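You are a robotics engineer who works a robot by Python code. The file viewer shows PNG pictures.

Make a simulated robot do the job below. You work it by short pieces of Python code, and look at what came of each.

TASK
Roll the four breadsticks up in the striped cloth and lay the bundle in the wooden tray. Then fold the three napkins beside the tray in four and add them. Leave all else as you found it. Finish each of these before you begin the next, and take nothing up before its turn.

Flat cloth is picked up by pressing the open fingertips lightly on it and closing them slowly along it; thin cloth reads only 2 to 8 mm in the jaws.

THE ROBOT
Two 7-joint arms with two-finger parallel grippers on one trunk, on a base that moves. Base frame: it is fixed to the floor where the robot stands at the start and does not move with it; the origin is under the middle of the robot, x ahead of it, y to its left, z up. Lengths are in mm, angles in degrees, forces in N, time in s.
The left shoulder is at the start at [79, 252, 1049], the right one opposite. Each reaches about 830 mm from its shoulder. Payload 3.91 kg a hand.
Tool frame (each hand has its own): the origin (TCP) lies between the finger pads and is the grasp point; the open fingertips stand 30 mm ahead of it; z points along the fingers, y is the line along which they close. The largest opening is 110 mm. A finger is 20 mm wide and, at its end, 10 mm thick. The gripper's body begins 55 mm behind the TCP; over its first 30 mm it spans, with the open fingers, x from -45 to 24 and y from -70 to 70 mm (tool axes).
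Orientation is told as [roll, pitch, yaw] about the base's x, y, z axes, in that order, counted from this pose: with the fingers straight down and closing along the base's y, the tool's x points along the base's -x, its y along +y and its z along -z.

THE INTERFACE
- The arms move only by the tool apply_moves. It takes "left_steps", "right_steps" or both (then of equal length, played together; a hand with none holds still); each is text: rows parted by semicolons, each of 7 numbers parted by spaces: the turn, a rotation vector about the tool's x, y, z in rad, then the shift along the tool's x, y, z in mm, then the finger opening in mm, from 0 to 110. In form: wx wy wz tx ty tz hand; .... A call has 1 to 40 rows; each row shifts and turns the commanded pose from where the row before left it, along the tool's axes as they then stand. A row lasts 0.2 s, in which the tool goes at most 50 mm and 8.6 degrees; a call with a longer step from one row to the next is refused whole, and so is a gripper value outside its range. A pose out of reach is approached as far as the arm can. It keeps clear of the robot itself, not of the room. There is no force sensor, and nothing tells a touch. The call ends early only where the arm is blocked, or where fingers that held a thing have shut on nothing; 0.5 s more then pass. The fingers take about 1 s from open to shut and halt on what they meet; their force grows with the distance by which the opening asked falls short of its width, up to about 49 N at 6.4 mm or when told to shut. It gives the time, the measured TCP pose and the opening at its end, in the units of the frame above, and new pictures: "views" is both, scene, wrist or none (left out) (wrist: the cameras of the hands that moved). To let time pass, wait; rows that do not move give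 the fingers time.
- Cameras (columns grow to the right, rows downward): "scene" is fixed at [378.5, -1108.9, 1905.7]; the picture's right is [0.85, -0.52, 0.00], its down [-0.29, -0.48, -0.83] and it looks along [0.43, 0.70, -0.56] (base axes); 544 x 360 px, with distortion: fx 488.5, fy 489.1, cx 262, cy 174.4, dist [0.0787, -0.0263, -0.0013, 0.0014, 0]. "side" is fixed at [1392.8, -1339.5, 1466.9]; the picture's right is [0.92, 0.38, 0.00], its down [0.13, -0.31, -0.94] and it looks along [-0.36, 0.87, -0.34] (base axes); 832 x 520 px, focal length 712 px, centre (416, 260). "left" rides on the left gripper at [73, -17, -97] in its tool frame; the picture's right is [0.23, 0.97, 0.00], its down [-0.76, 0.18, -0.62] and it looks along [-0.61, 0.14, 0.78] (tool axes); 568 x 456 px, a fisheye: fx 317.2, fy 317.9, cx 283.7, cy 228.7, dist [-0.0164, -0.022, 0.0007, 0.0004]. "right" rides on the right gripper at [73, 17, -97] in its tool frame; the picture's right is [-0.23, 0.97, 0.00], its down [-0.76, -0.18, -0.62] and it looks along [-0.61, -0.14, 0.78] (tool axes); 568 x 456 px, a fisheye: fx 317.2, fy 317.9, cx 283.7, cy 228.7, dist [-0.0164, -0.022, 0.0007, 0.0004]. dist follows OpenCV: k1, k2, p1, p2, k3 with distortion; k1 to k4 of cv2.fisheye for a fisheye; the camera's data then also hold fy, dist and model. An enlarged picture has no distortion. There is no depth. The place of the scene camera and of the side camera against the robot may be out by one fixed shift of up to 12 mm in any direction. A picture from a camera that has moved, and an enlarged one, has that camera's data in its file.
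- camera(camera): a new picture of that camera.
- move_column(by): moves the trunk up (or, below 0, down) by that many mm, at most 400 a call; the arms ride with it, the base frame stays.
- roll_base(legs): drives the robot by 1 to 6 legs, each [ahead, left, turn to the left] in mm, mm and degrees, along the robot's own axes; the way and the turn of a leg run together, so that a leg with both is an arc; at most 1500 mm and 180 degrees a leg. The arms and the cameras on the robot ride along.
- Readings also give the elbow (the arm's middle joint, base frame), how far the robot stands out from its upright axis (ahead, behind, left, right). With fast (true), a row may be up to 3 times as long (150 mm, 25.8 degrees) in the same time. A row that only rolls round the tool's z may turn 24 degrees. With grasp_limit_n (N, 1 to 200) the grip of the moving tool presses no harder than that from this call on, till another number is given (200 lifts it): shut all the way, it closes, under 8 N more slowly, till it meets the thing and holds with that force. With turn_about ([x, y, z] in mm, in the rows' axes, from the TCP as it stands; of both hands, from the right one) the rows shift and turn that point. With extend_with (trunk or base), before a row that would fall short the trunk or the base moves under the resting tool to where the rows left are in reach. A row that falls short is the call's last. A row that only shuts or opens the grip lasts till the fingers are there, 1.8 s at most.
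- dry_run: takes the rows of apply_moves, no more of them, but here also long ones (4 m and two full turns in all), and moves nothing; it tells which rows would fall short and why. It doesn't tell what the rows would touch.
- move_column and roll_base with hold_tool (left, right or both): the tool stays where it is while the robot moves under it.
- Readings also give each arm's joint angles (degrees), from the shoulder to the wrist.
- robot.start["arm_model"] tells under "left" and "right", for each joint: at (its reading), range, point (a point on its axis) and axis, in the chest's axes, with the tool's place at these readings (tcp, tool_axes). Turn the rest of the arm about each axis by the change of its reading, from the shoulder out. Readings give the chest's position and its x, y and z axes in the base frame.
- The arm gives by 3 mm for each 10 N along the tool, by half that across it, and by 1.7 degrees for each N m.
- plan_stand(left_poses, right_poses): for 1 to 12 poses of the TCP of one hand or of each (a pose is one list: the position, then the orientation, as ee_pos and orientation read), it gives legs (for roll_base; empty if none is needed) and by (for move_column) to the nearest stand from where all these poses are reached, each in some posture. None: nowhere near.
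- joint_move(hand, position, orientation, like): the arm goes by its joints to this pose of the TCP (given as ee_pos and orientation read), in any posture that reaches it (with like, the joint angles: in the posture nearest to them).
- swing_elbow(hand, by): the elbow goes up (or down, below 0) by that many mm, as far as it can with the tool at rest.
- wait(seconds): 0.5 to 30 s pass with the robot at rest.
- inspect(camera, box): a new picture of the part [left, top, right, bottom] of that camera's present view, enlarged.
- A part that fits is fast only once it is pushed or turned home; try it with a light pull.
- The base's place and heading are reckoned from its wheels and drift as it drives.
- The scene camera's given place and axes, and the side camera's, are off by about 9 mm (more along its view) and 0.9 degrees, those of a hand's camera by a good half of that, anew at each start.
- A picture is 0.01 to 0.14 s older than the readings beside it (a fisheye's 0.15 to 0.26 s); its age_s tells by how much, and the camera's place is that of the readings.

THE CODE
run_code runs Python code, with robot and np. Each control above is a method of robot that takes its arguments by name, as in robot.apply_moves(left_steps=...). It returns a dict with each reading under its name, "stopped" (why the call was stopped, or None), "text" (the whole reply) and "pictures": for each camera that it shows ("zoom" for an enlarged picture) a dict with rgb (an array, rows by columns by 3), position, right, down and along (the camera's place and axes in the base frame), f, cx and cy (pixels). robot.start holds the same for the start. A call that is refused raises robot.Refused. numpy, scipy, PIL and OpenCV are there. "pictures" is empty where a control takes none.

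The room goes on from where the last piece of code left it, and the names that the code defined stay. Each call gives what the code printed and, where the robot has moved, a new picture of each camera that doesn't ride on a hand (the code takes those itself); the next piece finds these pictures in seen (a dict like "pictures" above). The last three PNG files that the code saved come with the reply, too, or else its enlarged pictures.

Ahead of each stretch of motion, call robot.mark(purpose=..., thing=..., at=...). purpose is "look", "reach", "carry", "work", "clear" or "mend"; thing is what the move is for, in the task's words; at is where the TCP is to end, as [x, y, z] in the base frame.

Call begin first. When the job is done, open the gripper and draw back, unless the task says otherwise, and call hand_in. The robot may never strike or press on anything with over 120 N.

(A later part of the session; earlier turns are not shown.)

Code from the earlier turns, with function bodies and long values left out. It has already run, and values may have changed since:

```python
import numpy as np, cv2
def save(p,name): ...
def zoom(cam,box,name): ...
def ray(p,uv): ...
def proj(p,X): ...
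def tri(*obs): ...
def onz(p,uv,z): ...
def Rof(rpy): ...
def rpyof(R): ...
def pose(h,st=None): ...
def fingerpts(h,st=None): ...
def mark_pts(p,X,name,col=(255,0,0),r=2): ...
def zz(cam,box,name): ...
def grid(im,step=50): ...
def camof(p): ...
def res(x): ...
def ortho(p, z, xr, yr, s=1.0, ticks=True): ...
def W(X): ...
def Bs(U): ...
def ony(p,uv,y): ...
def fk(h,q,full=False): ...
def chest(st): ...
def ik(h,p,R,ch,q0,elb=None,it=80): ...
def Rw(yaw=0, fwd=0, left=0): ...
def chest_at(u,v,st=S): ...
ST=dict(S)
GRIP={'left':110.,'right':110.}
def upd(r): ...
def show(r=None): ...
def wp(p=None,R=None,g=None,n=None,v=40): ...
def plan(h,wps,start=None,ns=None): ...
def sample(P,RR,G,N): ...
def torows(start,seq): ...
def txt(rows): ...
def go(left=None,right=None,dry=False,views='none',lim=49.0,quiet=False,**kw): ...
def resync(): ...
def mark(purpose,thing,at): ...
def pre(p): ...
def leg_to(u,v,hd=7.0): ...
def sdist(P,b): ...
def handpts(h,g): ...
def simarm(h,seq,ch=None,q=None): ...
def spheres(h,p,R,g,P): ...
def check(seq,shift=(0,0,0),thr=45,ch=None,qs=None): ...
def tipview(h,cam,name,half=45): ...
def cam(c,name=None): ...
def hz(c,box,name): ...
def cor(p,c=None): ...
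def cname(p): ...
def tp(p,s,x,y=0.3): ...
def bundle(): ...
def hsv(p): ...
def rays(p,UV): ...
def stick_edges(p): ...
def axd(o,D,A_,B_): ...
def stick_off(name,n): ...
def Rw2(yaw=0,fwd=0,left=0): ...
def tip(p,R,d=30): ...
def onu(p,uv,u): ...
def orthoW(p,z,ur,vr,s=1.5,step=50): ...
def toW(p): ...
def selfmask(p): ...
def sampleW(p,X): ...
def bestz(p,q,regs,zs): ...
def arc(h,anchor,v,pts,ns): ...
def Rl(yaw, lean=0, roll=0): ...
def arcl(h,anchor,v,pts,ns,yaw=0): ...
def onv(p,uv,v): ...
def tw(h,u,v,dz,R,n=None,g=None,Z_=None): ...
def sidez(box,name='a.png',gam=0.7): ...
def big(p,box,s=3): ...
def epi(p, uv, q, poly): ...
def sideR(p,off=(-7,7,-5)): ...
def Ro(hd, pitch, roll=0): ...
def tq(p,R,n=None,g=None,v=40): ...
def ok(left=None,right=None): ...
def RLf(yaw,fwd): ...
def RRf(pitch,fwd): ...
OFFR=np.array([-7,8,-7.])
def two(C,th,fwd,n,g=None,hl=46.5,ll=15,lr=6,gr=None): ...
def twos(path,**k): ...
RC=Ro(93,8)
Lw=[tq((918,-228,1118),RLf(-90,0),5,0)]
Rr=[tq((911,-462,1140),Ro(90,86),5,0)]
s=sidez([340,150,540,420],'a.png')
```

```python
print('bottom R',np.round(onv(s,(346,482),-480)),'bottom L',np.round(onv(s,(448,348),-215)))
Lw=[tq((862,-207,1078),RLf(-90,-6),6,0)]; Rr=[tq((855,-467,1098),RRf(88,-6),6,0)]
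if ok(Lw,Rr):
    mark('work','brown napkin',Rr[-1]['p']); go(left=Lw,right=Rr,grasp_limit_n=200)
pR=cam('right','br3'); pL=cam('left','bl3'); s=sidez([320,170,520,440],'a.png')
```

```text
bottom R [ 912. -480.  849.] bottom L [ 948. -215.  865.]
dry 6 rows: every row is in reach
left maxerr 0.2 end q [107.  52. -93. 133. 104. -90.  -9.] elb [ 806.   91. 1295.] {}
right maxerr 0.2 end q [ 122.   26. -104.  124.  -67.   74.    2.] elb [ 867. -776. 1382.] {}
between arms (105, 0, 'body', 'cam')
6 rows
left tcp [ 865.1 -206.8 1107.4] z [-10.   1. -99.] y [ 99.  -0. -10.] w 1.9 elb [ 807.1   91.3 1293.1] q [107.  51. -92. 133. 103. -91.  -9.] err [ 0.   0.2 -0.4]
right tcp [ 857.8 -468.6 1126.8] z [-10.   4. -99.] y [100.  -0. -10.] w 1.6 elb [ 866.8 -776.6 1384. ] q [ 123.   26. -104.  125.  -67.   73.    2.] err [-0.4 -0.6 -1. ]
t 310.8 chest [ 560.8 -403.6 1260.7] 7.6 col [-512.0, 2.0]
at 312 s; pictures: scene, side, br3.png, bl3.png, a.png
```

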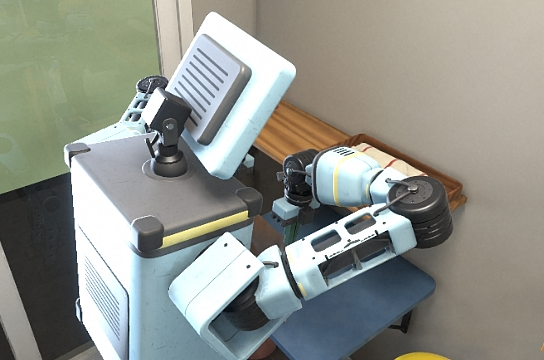

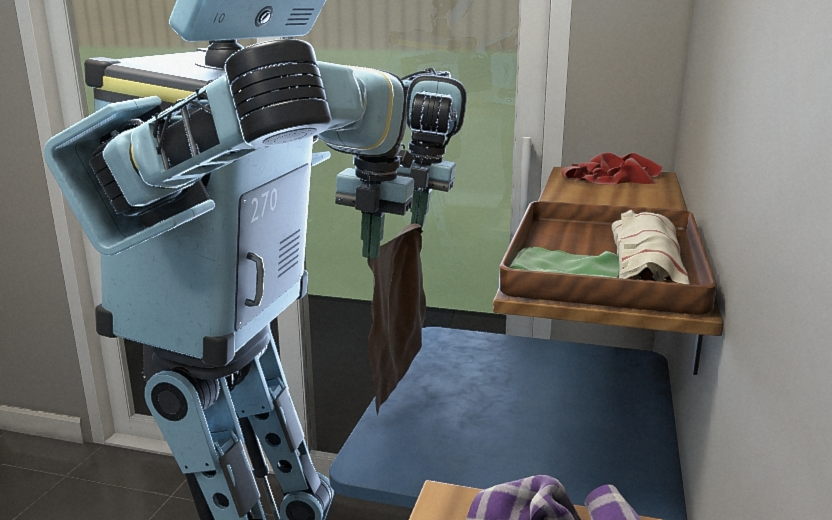

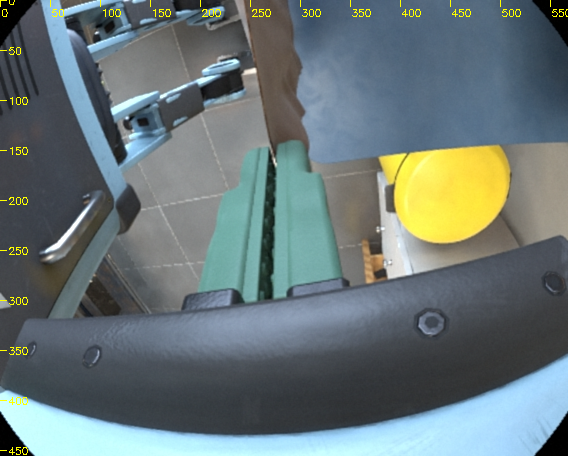

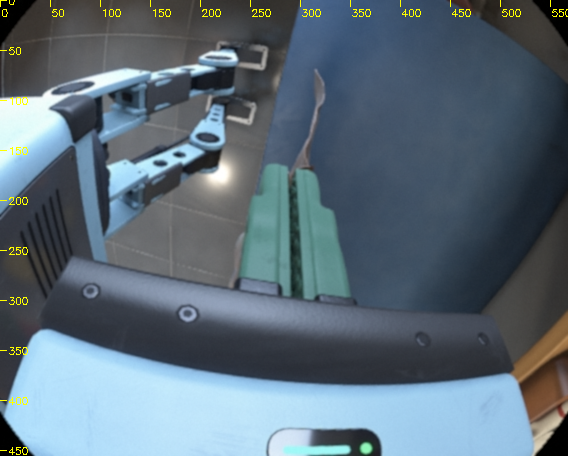

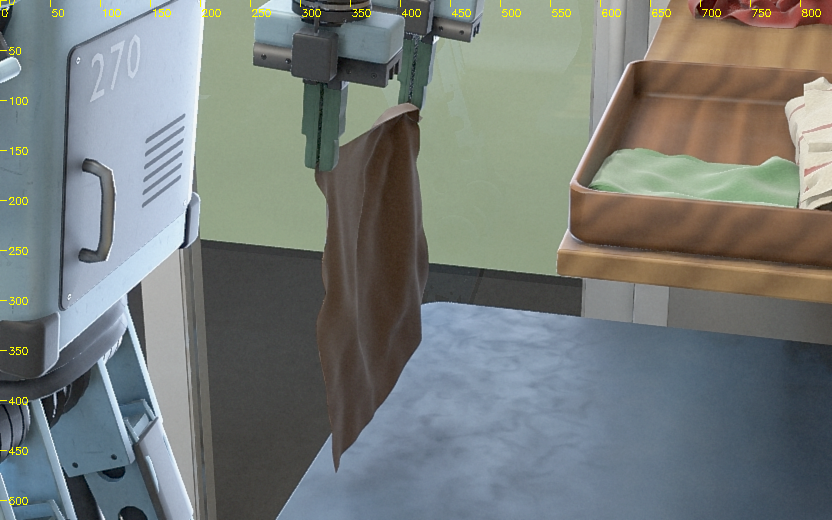

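```python
print('bottom R',np.round(onv(s,(336,474),-480)),'bottom L',np.round(onv(s,(421,340),-205)))
path=[(860,1046,-9,2),(902,1010,-5,3),(962,950,3,3),(1020,898,10,3)]
Lw=[tq((u,-206,z),RLf(-90,f),n,0) for u,z,f,n in path]; Rr=[tq((u-7,-467,z+26),RRf(88,f),n,0) for u,z,f,n in path]
if ok(Lw,Rr):
    mark('work','brown napkin',Rr[-1]['p']); go(left=Lw,right=Rr)
pR=cam('right','br3'); pL=cam('left','bl3'); s=sidez([330,290,580,480],'a.png')
```

```text
bottom R [ 867. -480.  810.] bottom L [ 874. -205.  815.]
dry 11 rows: every row is in reach
left maxerr 0.5 end q [  88.   42. -104.  107.   68.  -70.  -20.] elb [ 841.   52. 1209.] {'shelf/body': (36, 9)}
right maxerr 0.3 end q [ 106.   19. -121.  102.  -99.   58.   -3.] elb [ 904. -736. 1288.] {'shelf/body': (24, 10), 'trayF/body': (42, 10)}
between arms (122, 0, 'body', 'cam')
11 rows
left tcp [1014.8 -206.1  926.5] z [ 17.   0. -99.] y [99. -0. 17.] w 1.9 elb [ 841.3   49.7 1210. ] q [  88.   42. -104.  106.   68.  -70.  -20.] err [ 0.1 -0.1 -1. ]
right tcp [1006.6 -468.8  951.6] z [ 17.   4. -98.] y [99.  1. 17.] w 1.6 elb [ 903.7 -737.8 1284.1] q [ 105.   19. -120.  102. -100.   58.   -4.] err [-1.2 -0.7 -1.9]
t 314.7 chest [ 560.  -403.3 1261.1] 7.4 col [-512.0, 2.0]
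at 315 s; pictures: scene, side, br3.png, bl3.png, a.png
```

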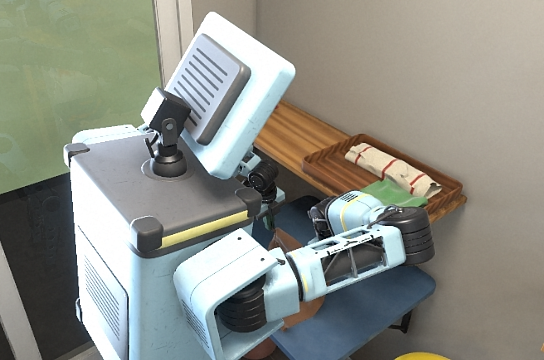

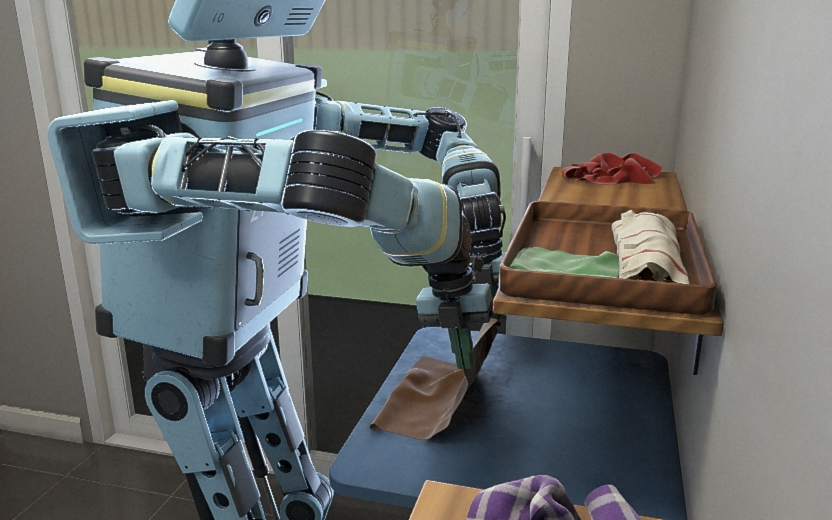

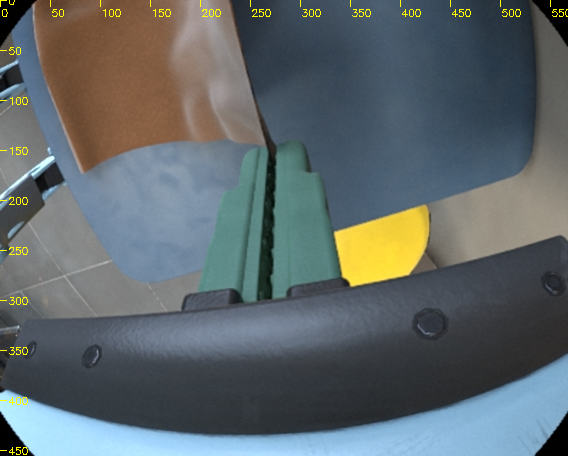

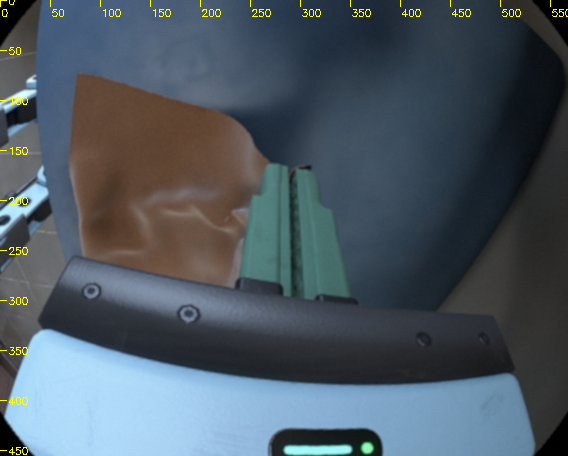

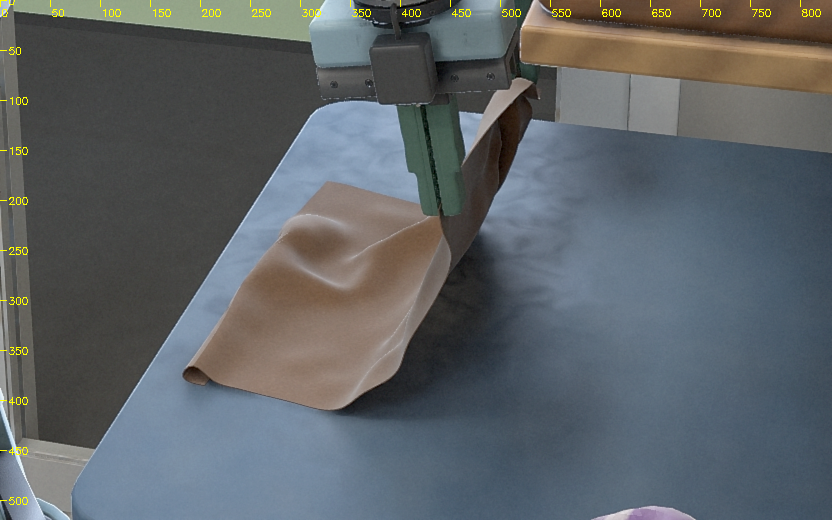

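```python
a=orthoW(s,784,(810,1060),(-520,-150),2.3); b=orthoW(cor(pL),784,(810,1060),(-520,-150),2.3); save(np.vstack([a,b]),'o2.png')
s2=sidez([360,395,430,445],'a.png')
```

```text
at 315 s; pictures: o2.png, a.png
```

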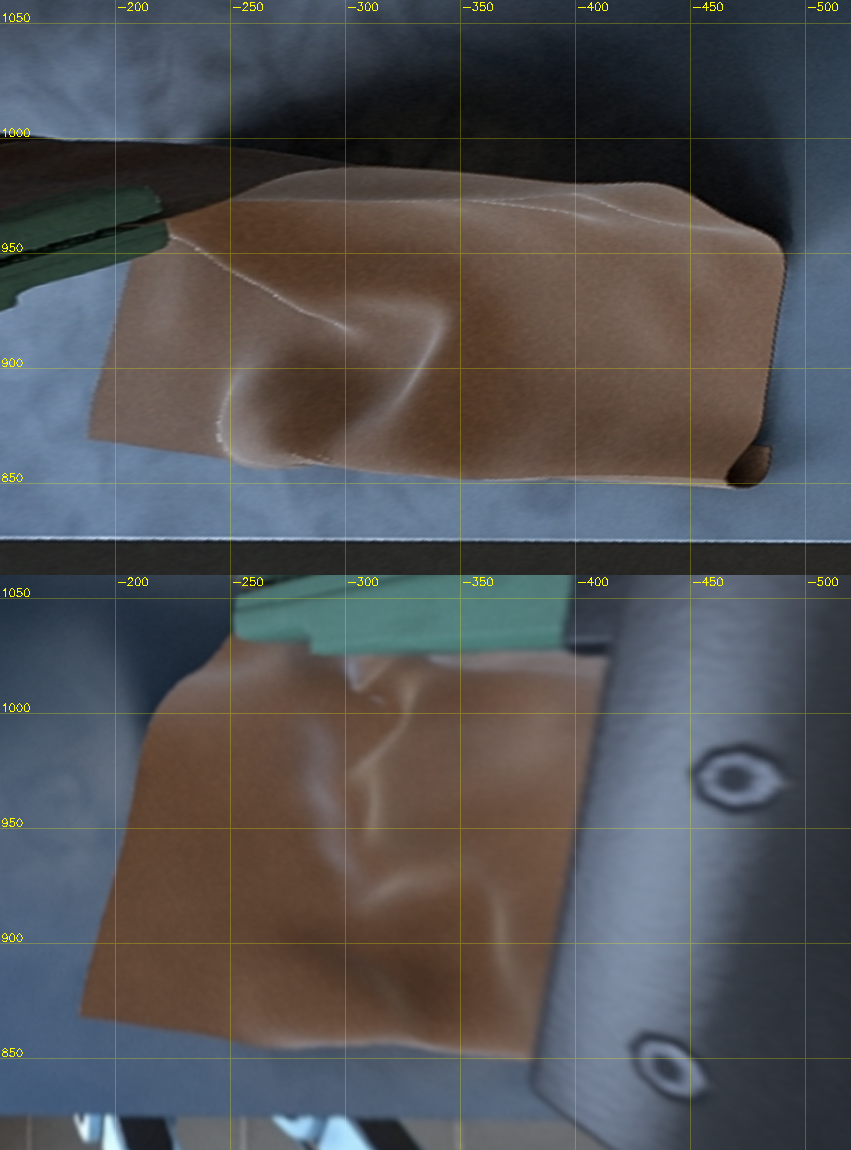

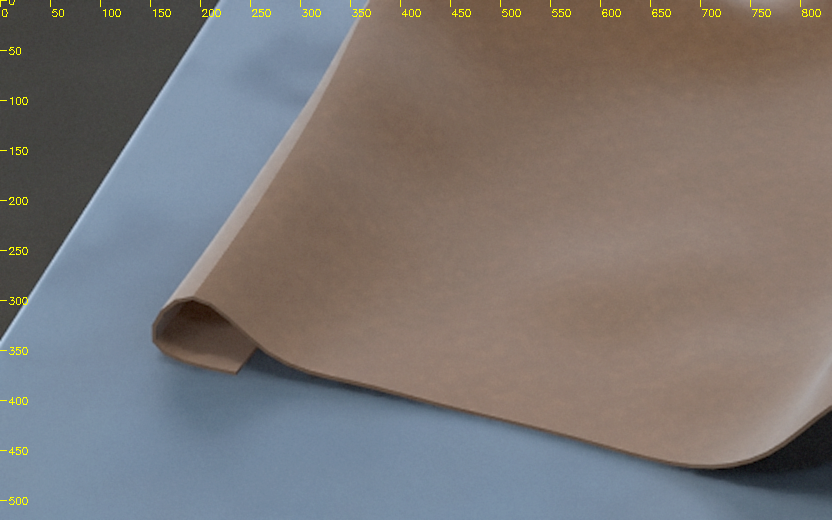

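```python
Lw=[tq((1040,-206,893),RLf(-90,22),3,0),tq((1062,-206,888),RLf(-90,30),3,0)]; Rr=[tq((1040,-467,916),RRf(88,25),3,0),tq((1072,-467,908),RRf(88,36),3,0)]
if ok(Lw,Rr):
    mark('mend','brown napkin',Rr[-1]['p']); go(left=Lw,right=Rr)
pR=cam('right','br3'); pL=cam('left','bl3'); s=sidez([340,300,560,470],'a.png')
```

```text
dry 6 rows: every row is in reach
left maxerr 0.4 end q [  84.   43. -106.  110.   40.  -64.   -6.] elb [ 833.   56. 1191.] {'shelf/body': (41, 0)}
right maxerr 0.0 end q [ 102.   16. -126.  104. -138.   60.   22.] elb [ 908. -724. 1265.] {'shelf/body': (28, 0), 'trayF/body': (45, 0)}
between arms (120, 5, 'body', 'cam')
6 rows
left tcp [1047.4 -205.6  913.2] z [ 50.   0. -87.] y [87.  0. 50.] w 1.9 elb [ 831.9   56.  1187.9] q [  84.   43. -105.  110.   40.  -64.   -6.] err [ 0.4  0.4 -0.8]
right tcp [1053.8 -468.1  930.5] z [ 59.   3. -81.] y [81.  0. 59.] w 1.6 elb [ 908.6 -724.1 1263. ] q [ 102.   16. -126.  105. -138.   60.   22.] err [-0.6 -0.1 -1.8]
t 316.4 chest [ 561.3 -403.1 1260.7] 7.6 col [-512.0, 2.0]
at 317 s; pictures: scene, side, br3.png, bl3.png, a.png
```

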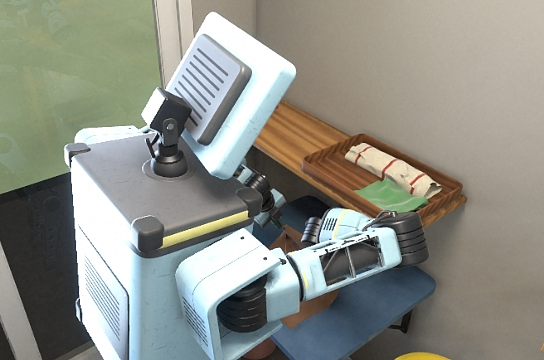

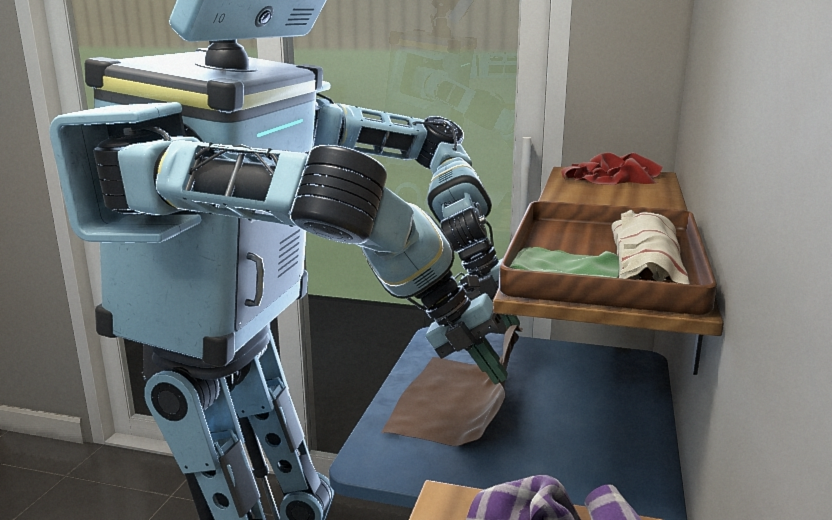

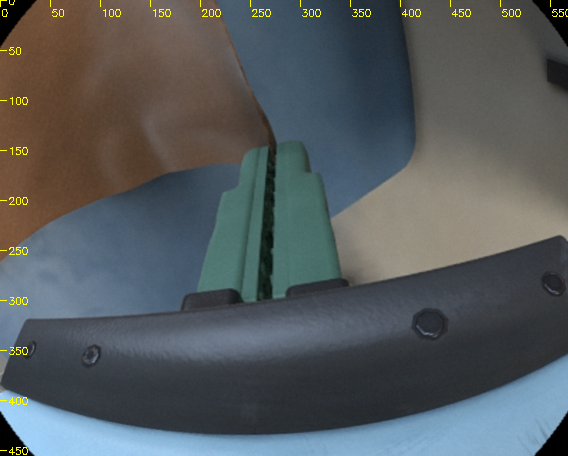

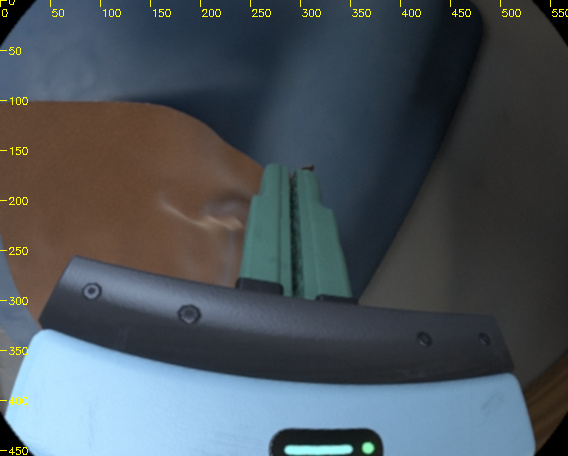

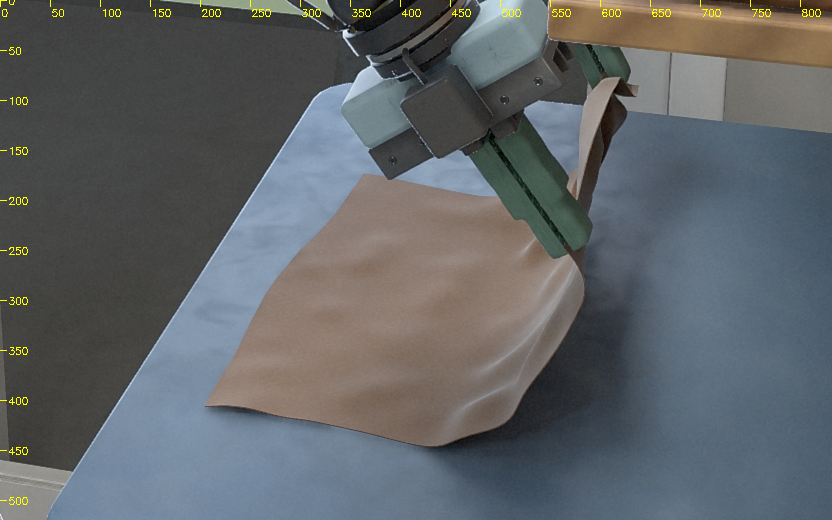

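```python
cR=W(onz(s,(205,406),784)); cL=W(onz(s,(365,174),784)); print(cR,cL,np.linalg.norm(cR-cL)); print(W(onz(s,(435,447),784)),W(onz(s,(490,197),784)),W(onz(s,(266,297),784)))
```

```text
[ 873.7 -489.2  784. ] [ 892.9 -186.1  784. ] 303.7314570740987
[1007.9 -494.4  784. ] [ 982.6 -196.8  784. ] [ 873.3 -364.   784. ]
at 317 s; pictures: none, as the robot has not moved
```

```python
Lp=[((1030,-204,874),28,2),((985,-201,850),30,2),((952,-199,820),32,2),((936,-199,793),33,3)]
Rp=[((1015,-468,896),32,2),((955,-470,862),32,2),((908,-471,820),32,2),((885,-471,786),32,3)]
Lw=[tq(p,RLf(-92,f),n,0) for p,f,n in Lp]; Rr=[tq(p,RRf(90,f),n,0) for p,f,n in Rp]
if ok(Lw,Rr):
    mark('work','brown napkin',Rr[-1]['p']); go(left=Lw,right=Rr)
    pR=cam('right','br3'); pL=cam('left','bl3'); s=sidez([350,320,530,470],'a.png')
```

```text
dry 9 rows: every row is in reach
left maxerr 0.4 end q [  68.   46. -114.  121.    9.  -69.   11.] elb [ 789.   72. 1123.] {'table/finger': (10, 8)}
right maxerr 0.3 end q [  83.    9. -136.  117. -156.   79.   45.] elb [ 897. -688. 1151.] {'table/finger': (4, 8)}
between arms (120, 0, 'body', 'cam')
9 rows
left tcp [ 919.7 -199.2  818.2] z [ 54.  -1. -84.] y [84. -3. 54.] w 1.9 elb [ 788.6   71.3 1125. ] q [  68.   46. -114.  120.    9.  -68.   11.] err [ 0.  -0.2  0. ]
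right tcp [ 867.2 -469.8  810.7] z [ 53.   1. -85.] y [85. -0. 53.] w 1.6 elb [ 894.7 -689.3 1149.9] q [  82.   10. -136.  117. -157.   79.   45.] err [-1.9  1.2 -0.7]
t 318.8 chest [ 559.8 -403.3 1261.6] 7.3 col [-512.0, 2.0]
at 319 s; pictures: scene, side, br3.png, bl3.png, a.png
```

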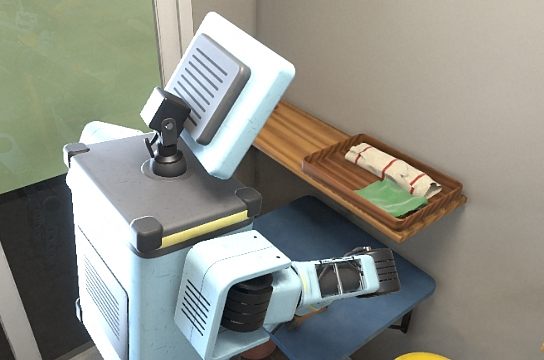

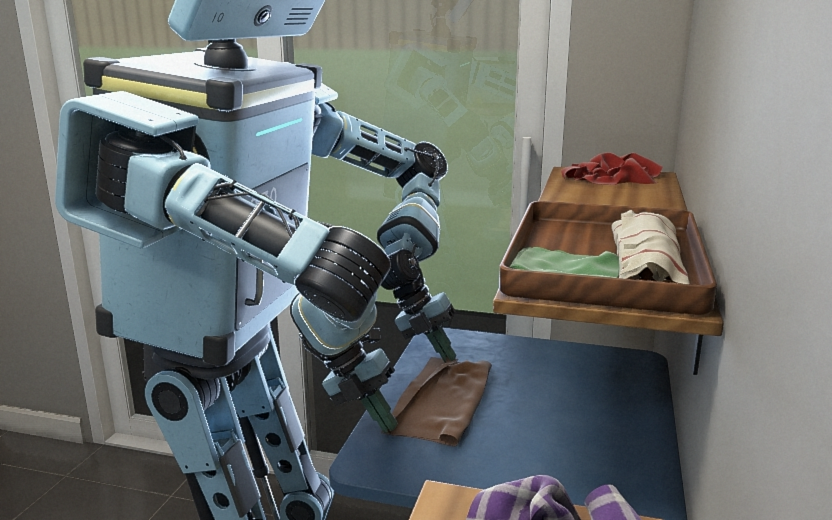

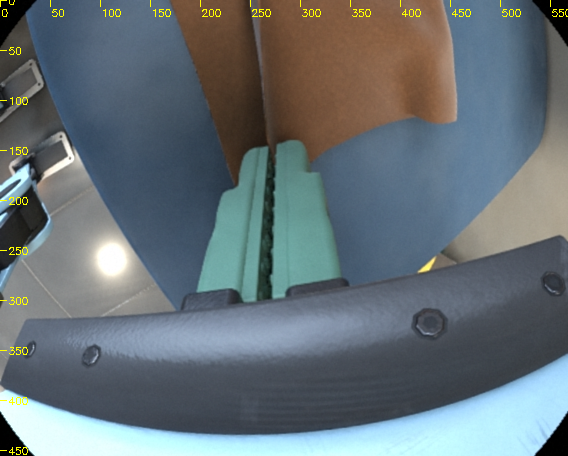

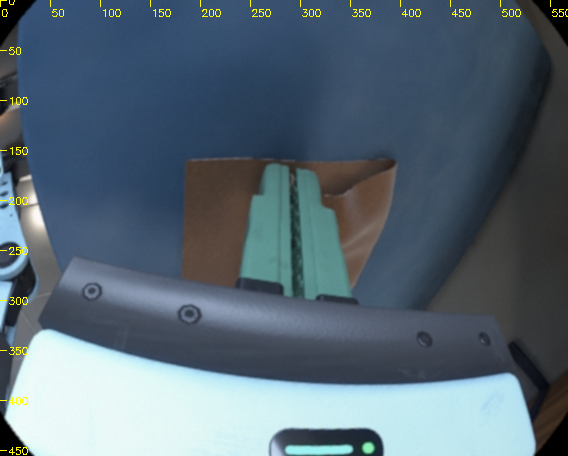

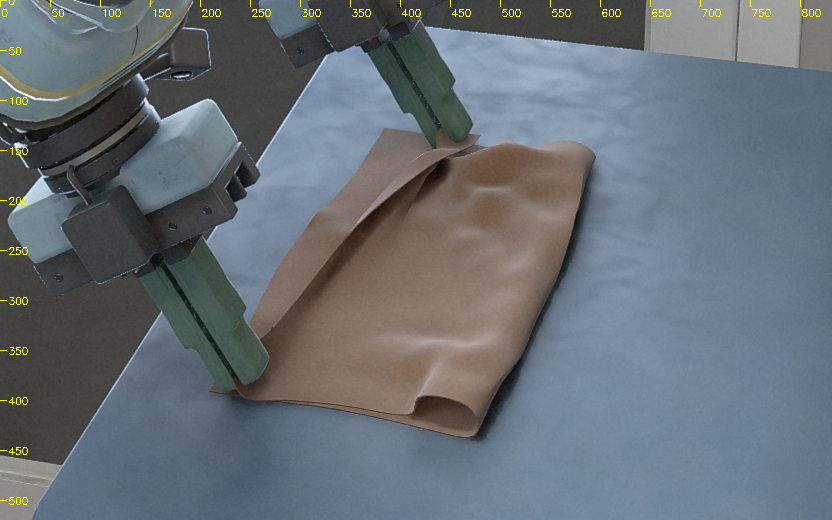

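```python
GRIP['left']=2; GRIP['right']=2
Lw=[tq((935,-199,794),RLf(-92,33),1,10), tq((926,-200,803),RLf(-92,24),2,16), tq((915,-201,818),RLf(-92,14),2,16), tq((930,-204,845),RLf(-92,4),2,12), tq((945,-206,852),RLf(-92,0),1,10)]
Rr=[tq((885,-471,787.5),RRf(90,32),1,8), tq((876,-471,787),RRf(90,20),2,12), tq((861,-471,787),RRf(90,7),2,12), tq((862,-470,825),RRf(90,3),2,20), tq((880,-468,850),Rw(-97,0),1,28)]
if ok(Lw,Rr):
    mark('clear','brown napkin',Lw[-1]['p']); go(left=Lw,right=Rr)
    pR=cam('right','br3'); pL=cam('left','bl3'); s=sidez([350,320,530,470],'a.png')
```

```text
dry 8 rows: every row is in reach
left maxerr 0.0 end q [  85.   43. -109.  110.   71.  -68.  -19.] elb [ 834.   55. 1194.] {'table/finger': (9, 0)}
right maxerr 0.0 end q [  96.   17. -125.  114. -107.   59.   19.] elb [ 906. -727. 1236.] {'table/finger': (3, 0)}
between arms (119, 7, 'body', 'cam')
8 rows
left tcp [ 945.6 -205.4  881. ] z [   0.    0. -100.] y [100.  -3.   0.] w 10.3 elb [ 832.   56. 1189.] q [  84.   43. -107.  110.   70.  -69.  -20.] err [ 0.6  0.6 -1. ]
right tcp [ 878.8 -467.7  879. ] z [  -1.    0. -100.] y [ 99. -12.  -1.] w 27.8 elb [ 901.7 -738.4 1216.9] q [  93.   19. -120.  114. -108.   63.   18.] err [-1.2  0.3 -1. ]
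t 320.9 chest [ 560.4 -403.2 1261.1] 7.4 col [-512.0, 2.0]
at 321 s; pictures: scene, side, br3.png, bl3.png, a.png
```

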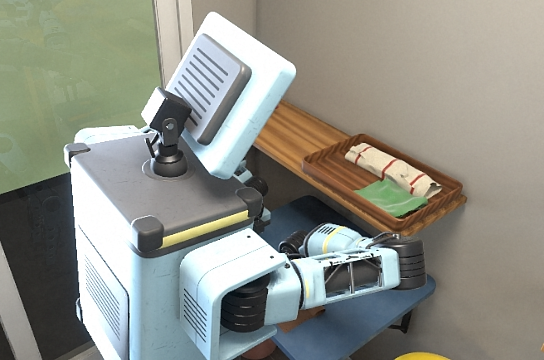

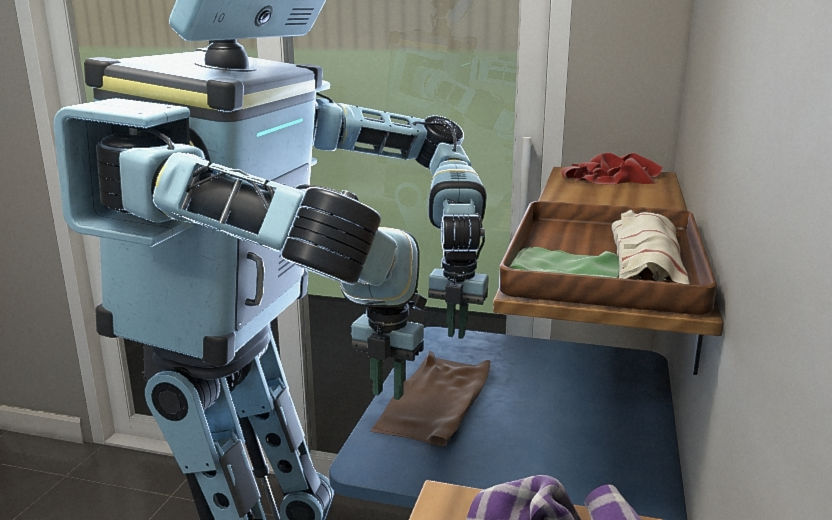

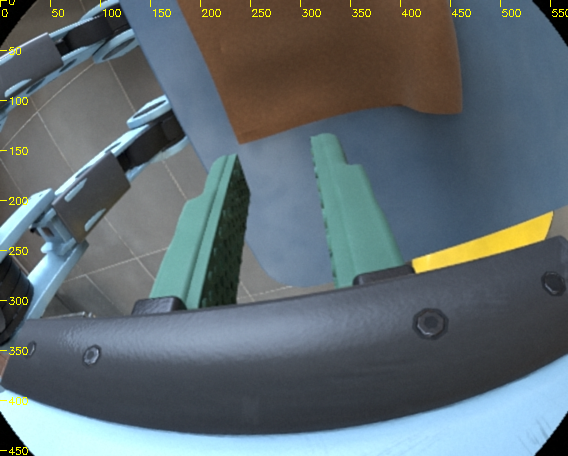

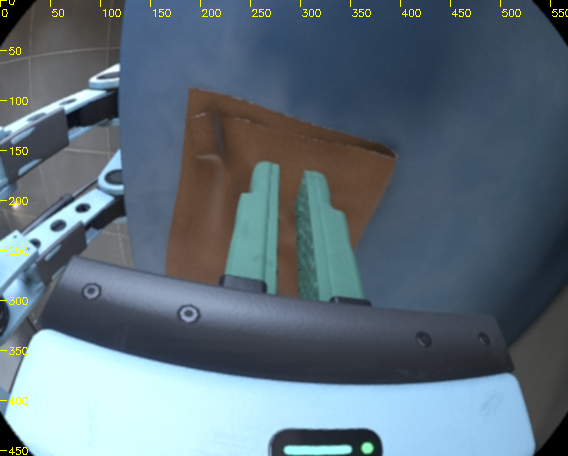

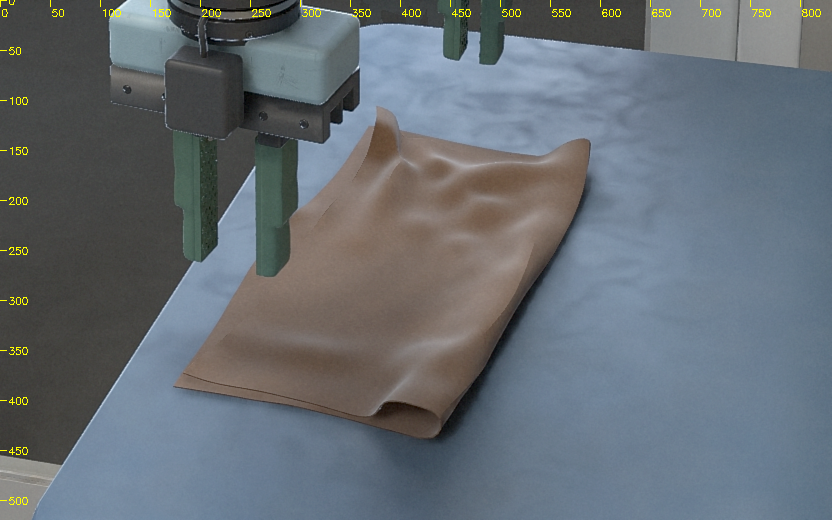

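```python
b=orthoW(s,786,(820,1070),(-530,-160),2.4); a=orthoW(cor(pL),786,(820,1070),(-530,-160),2.4); save(np.vstack([a,b]),'o2.png')
for uv in [(174,387),(182,374),(436,437),(372,126),(589,160)]: print(np.round(W(onz(s,uv,785))))
print(np.round(W(onz(cor(pR),(241,144),779))),np.round(W(onz(cor(pR),(462,112),783))),np.round(W(onz(cor(pL),(190,88),785))),np.round(W(onz(cor(pL),(397,155),790))))
```

```text
[ 855. -492.  785.]
[ 855. -480.  785.]
[ 991. -500.  785.]
[ 880. -189.  785.]
[1016. -198.  785.]
[ 848. -479.  779.] [ 990. -498.  783.] [ 880. -183.  785.] [1020. -200.  790.]
at 321 s; pictures: o2.png
```

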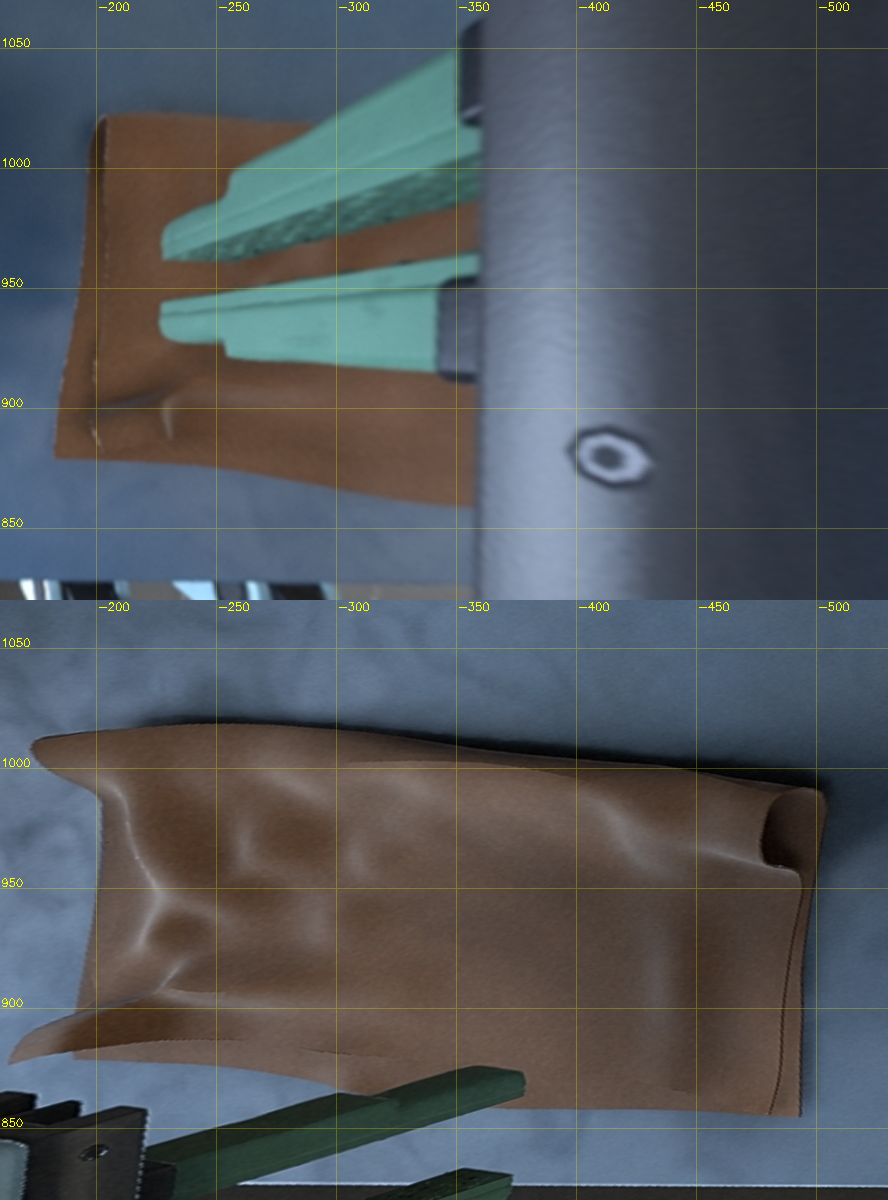

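```python
RA=Rl(-4.5,15); RB=Rl(-184.5,6)
PA=np.array([890,-341,786.3]); PB=np.array([984,-348.3,784.8])+OFFR
Lw=[tq((905,-245,858),Rl(-52,8),5,35), tq((884,-300,845),Rl(-10,14),5,50), tq(PA+(-2,1,26),RA,3,50), tq(PA+(0,0,7),RA,2,50), tq(PA,RA,2,50)]
Rr=[tq((935,-462,858),Rl(-138,2),5,40), tq((972,-420,845),Rl(-176,5),5,50), tq(PB+(2,-5,28),RB,3,50), tq(PB+(0,0,8),RB,2,50), tq(PB,RB,2,50)]
if ok(Lw,Rr):
    mark('reach','brown napkin',Lw[-1]['p']); go(left=Lw,right=Rr)
    pL=cam('left','gl7'); pR=cam('right','gr7'); s=sidez([350,300,520,470],'a.png')
```

```text
dry 17 rows: every row is in reach
left maxerr 0.3 end q [ 60.  25. -99. 112.  33. -81.  90.] elb [ 825.  -35. 1063.] {'table/finger': (7, 16)}
right maxerr 0.4 end q [  77.   -5. -110.   60.  -94.   66.   73.] elb [ 884. -594. 1132.] {'shelf/wrist': (41, 10), 'table/finger': (0, 16)}
between arms (29, 14, 'body', 'body')
17 rows
left tcp [ 882.8 -340.4  818.1] z [ 26.  -2. -97.] y [  8. 100.  -0.] w 50.1 elb [ 824.9  -33.8 1065. ] q [ 60.  26. -99. 112.  34. -81.  90.] err [ 0.5 -0.   2.8]
right tcp [ 978.6 -340.1  810.6] z [-10.   1. -99.] y [  -8. -100.   -0.] w 49.9 elb [ 884.2 -595.3 1131.9] q [  76.   -5. -109.   60.  -94.   67.   73.] err [-1.5  0.4  3. ]
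t 324.7 chest [ 558.9 -403.4 1261.3] 7.3 col [-512.0, 2.0]
at 325 s; pictures: scene, side, gl7.png, gr7.png, a.png
```

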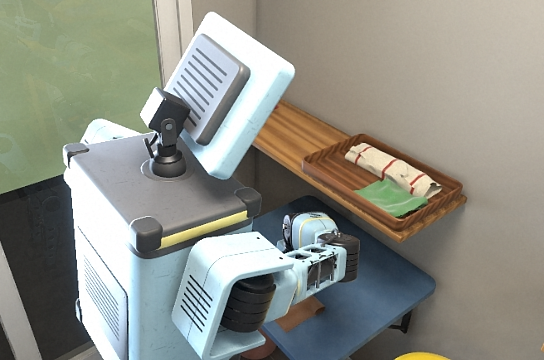

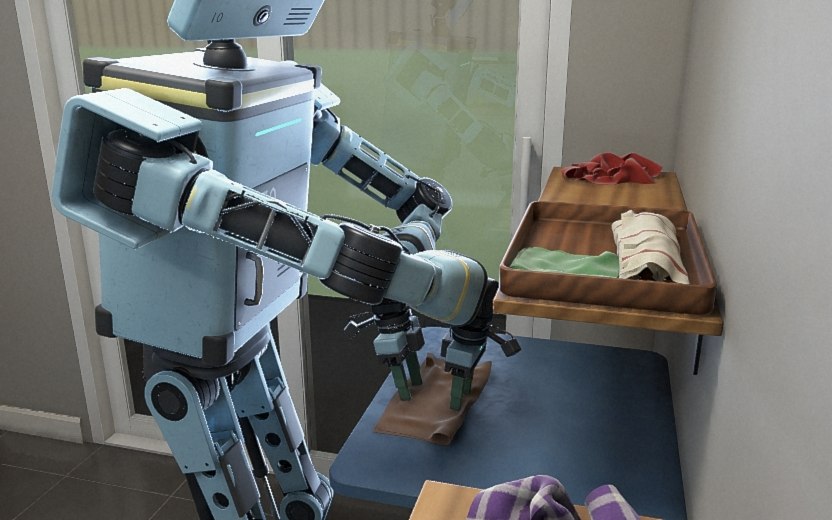

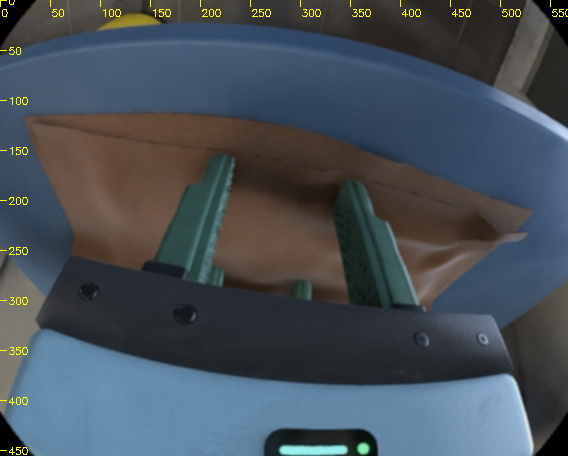

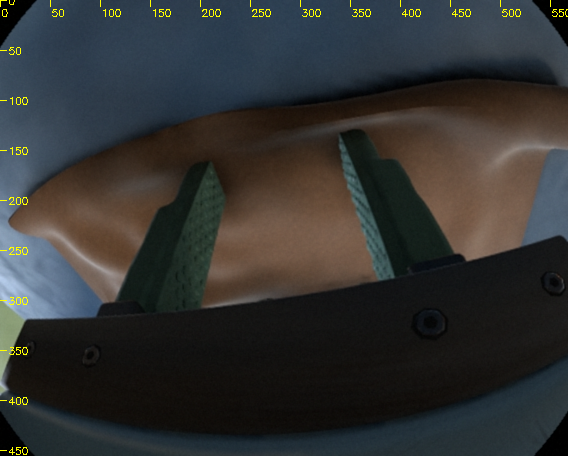

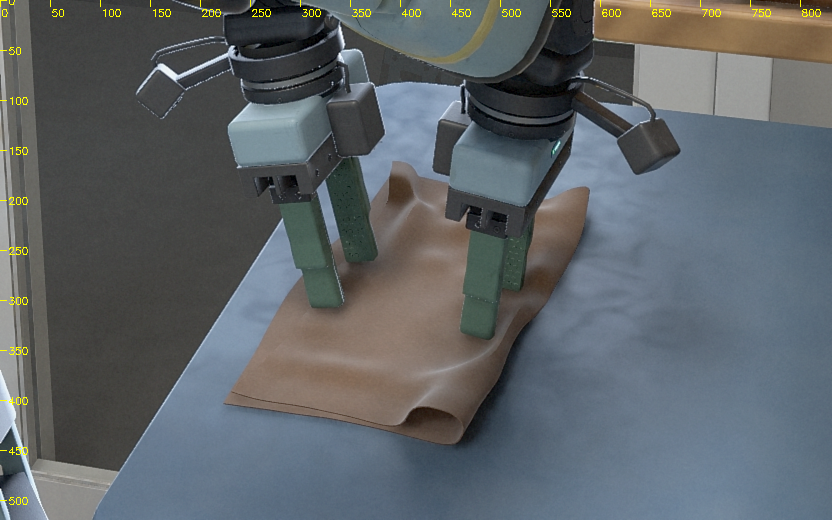

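```python
mark('work','brown napkin',tip(PA,RA)); go(left=[tq(PA,RA,6,25)],right=[tq(PB,RB,6,25)])
pL=cam('left','gl8'); pR=cam('right','gr8'); s=sidez([350,330,500,450],'a.png')
```

```text
6 rows
left tcp [ 882.8 -340.6  818.2] z [ 26.  -2. -97.] y [  8. 100.  -0.] w 23.6 elb [ 825.2  -33.9 1064. ] q [ 60.  26. -99. 112.  34. -82.  91.] err [ 0.5 -0.2  2.9]
right tcp [ 979.1 -339.1  810.6] z [-10.   1. -99.] y [  -8. -100.   -1.] w 23.8 elb [ 885.  -596.4 1132. ] q [  77.   -5. -109.   61.  -95.   67.   74.] err [-1.1  1.4  3. ]
t 327.3 chest [ 559.4 -403.5 1261. ] 7.4 col [-512.0, 2.0]
at 327 s; pictures: scene, side, gl8.png, gr8.png, a.png
```

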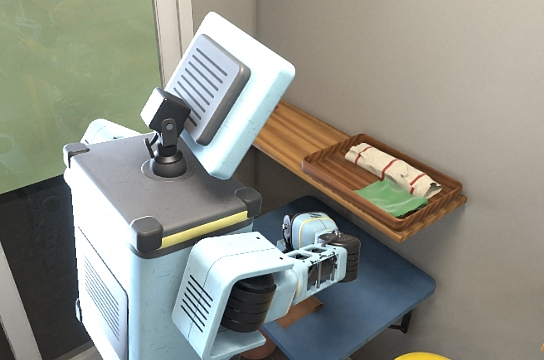

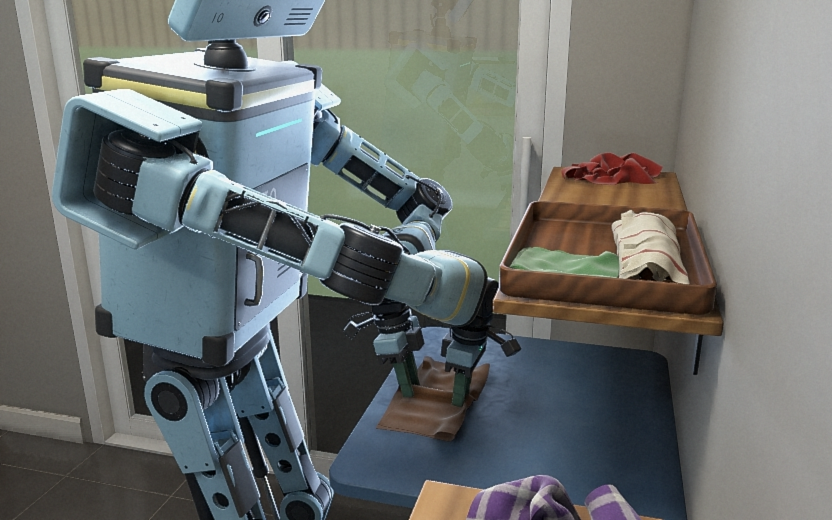

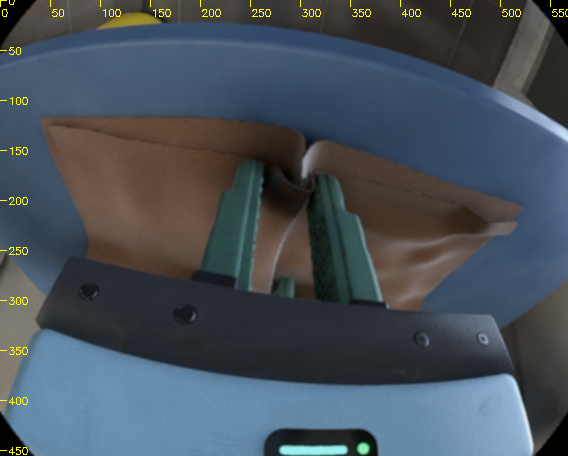

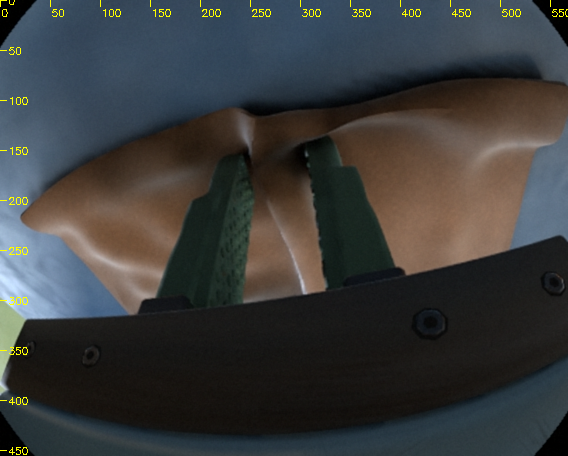

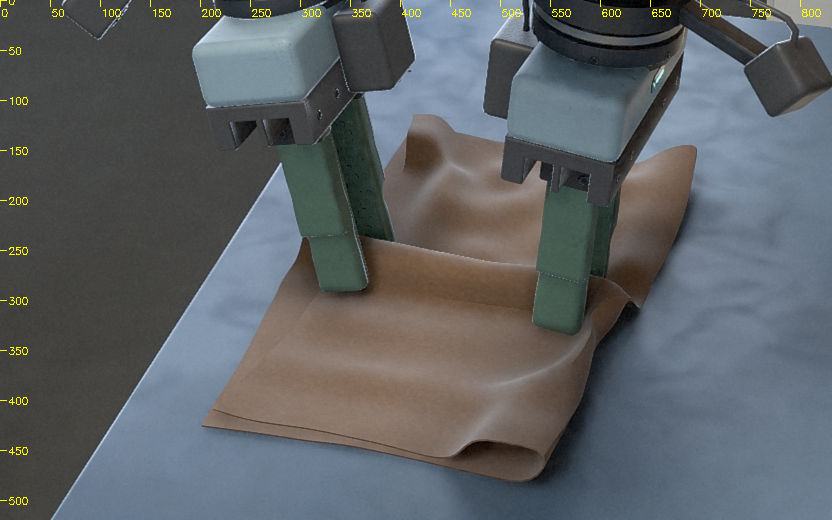

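```python
GRIP['left']=23; GRIP['right']=23
r=go(left=[tq(PA+(0,0,.3),RA,5,0),tq(PA+(0,0,.3),RA,1,0)],right=[tq(PB+(0,0,.4),RB,5,0),tq(PB+(0,0,.4),RB,1,0)])
if not r['stopped'] and ST['left_gripper_width']>1.2 and ST['right_gripper_width']>1.2:
    Lw,Rr=twos([((934,-345,822),-5.5,0,2),((910,-346,890),-5.5,0,3),((895,-348,975),-8,0,3),((900,-350,1075),-28,0,4),((935,-350,1200),-66,14,5),((1020,-350,1310),-90,33,4),((1135,-349,1325),-90,41,3),((1225,-349,1312),-90,44,3)],hl=46.3)
    if ok(Lw,Rr):
        mark('carry','brown napkin',Lw[-1]['p']); go(left=Lw,right=Rr)
pL=cam('left','gl9'); pR=cam('right','gr9'); s=sidez([500,110,740,310],'a.png')
```

```text
6 rows
left tcp [ 883.  -340.1  818.2] z [ 26.  -2. -97.] y [  8. 100.   1.] w 7.3 elb [ 825.9  -34.9 1064. ] q [ 60.  25. -99. 112.  34. -82.  90.] err [0.8 0.3 2.6]
right tcp [ 979.1 -338.9  810.6] z [-10.   1. -99.] y [  -8. -100.    0.] w 2.4 elb [ 884.2 -594.4 1132. ] q [  77.   -6. -109.   60.  -94.   67.   74.] err [-1.   1.6  2.6]
t 334.7 chest [ 559.7 -403.2 1261. ] 7.4 col [-512.0, 2.0]
dry 27 rows: every row is in reach
left maxerr 0.3 end q [104.  22. -62.  74.  65. -80. -48.] elb [ 894.  -52. 1308.] {'table/finger': (24, 0)}
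right maxerr 0.4 end q [ 132.    2. -113.   61.  -84.   60.  149.] elb [ 861. -639. 1439.] {'table/finger': (18, 0), 'shelf/cam': (32, 7), 'trayF/cam': (37, 7)}
between arms (22, 17, 'body', 'body')
27 rows
left tcp [1205.6 -295.  1330.6] z [ 67. -26. -70.] y [72.  0. 69.] w 2.9 elb [ 891.7  -47.9 1317.1] q [106.  22. -66.  74.  68. -78. -47.] err [ 1.3 -0.1 -1.7]
right tcp [1198.2 -390.4 1324.4] z [ 69.  10. -72.] y [-72.   0. -69.] w 2.4 elb [ 863.4 -639.9 1436. ] q [ 132.    2. -112.   62.  -85.   61.  150.] err [ 0.4 -0.  -2.6]
t 341.5 chest [ 560.6 -403.4 1260.9] 7.5 col [-512.0, 2.0]
at 342 s; pictures: scene, side, gl9.png, gr9.png, a.png
```

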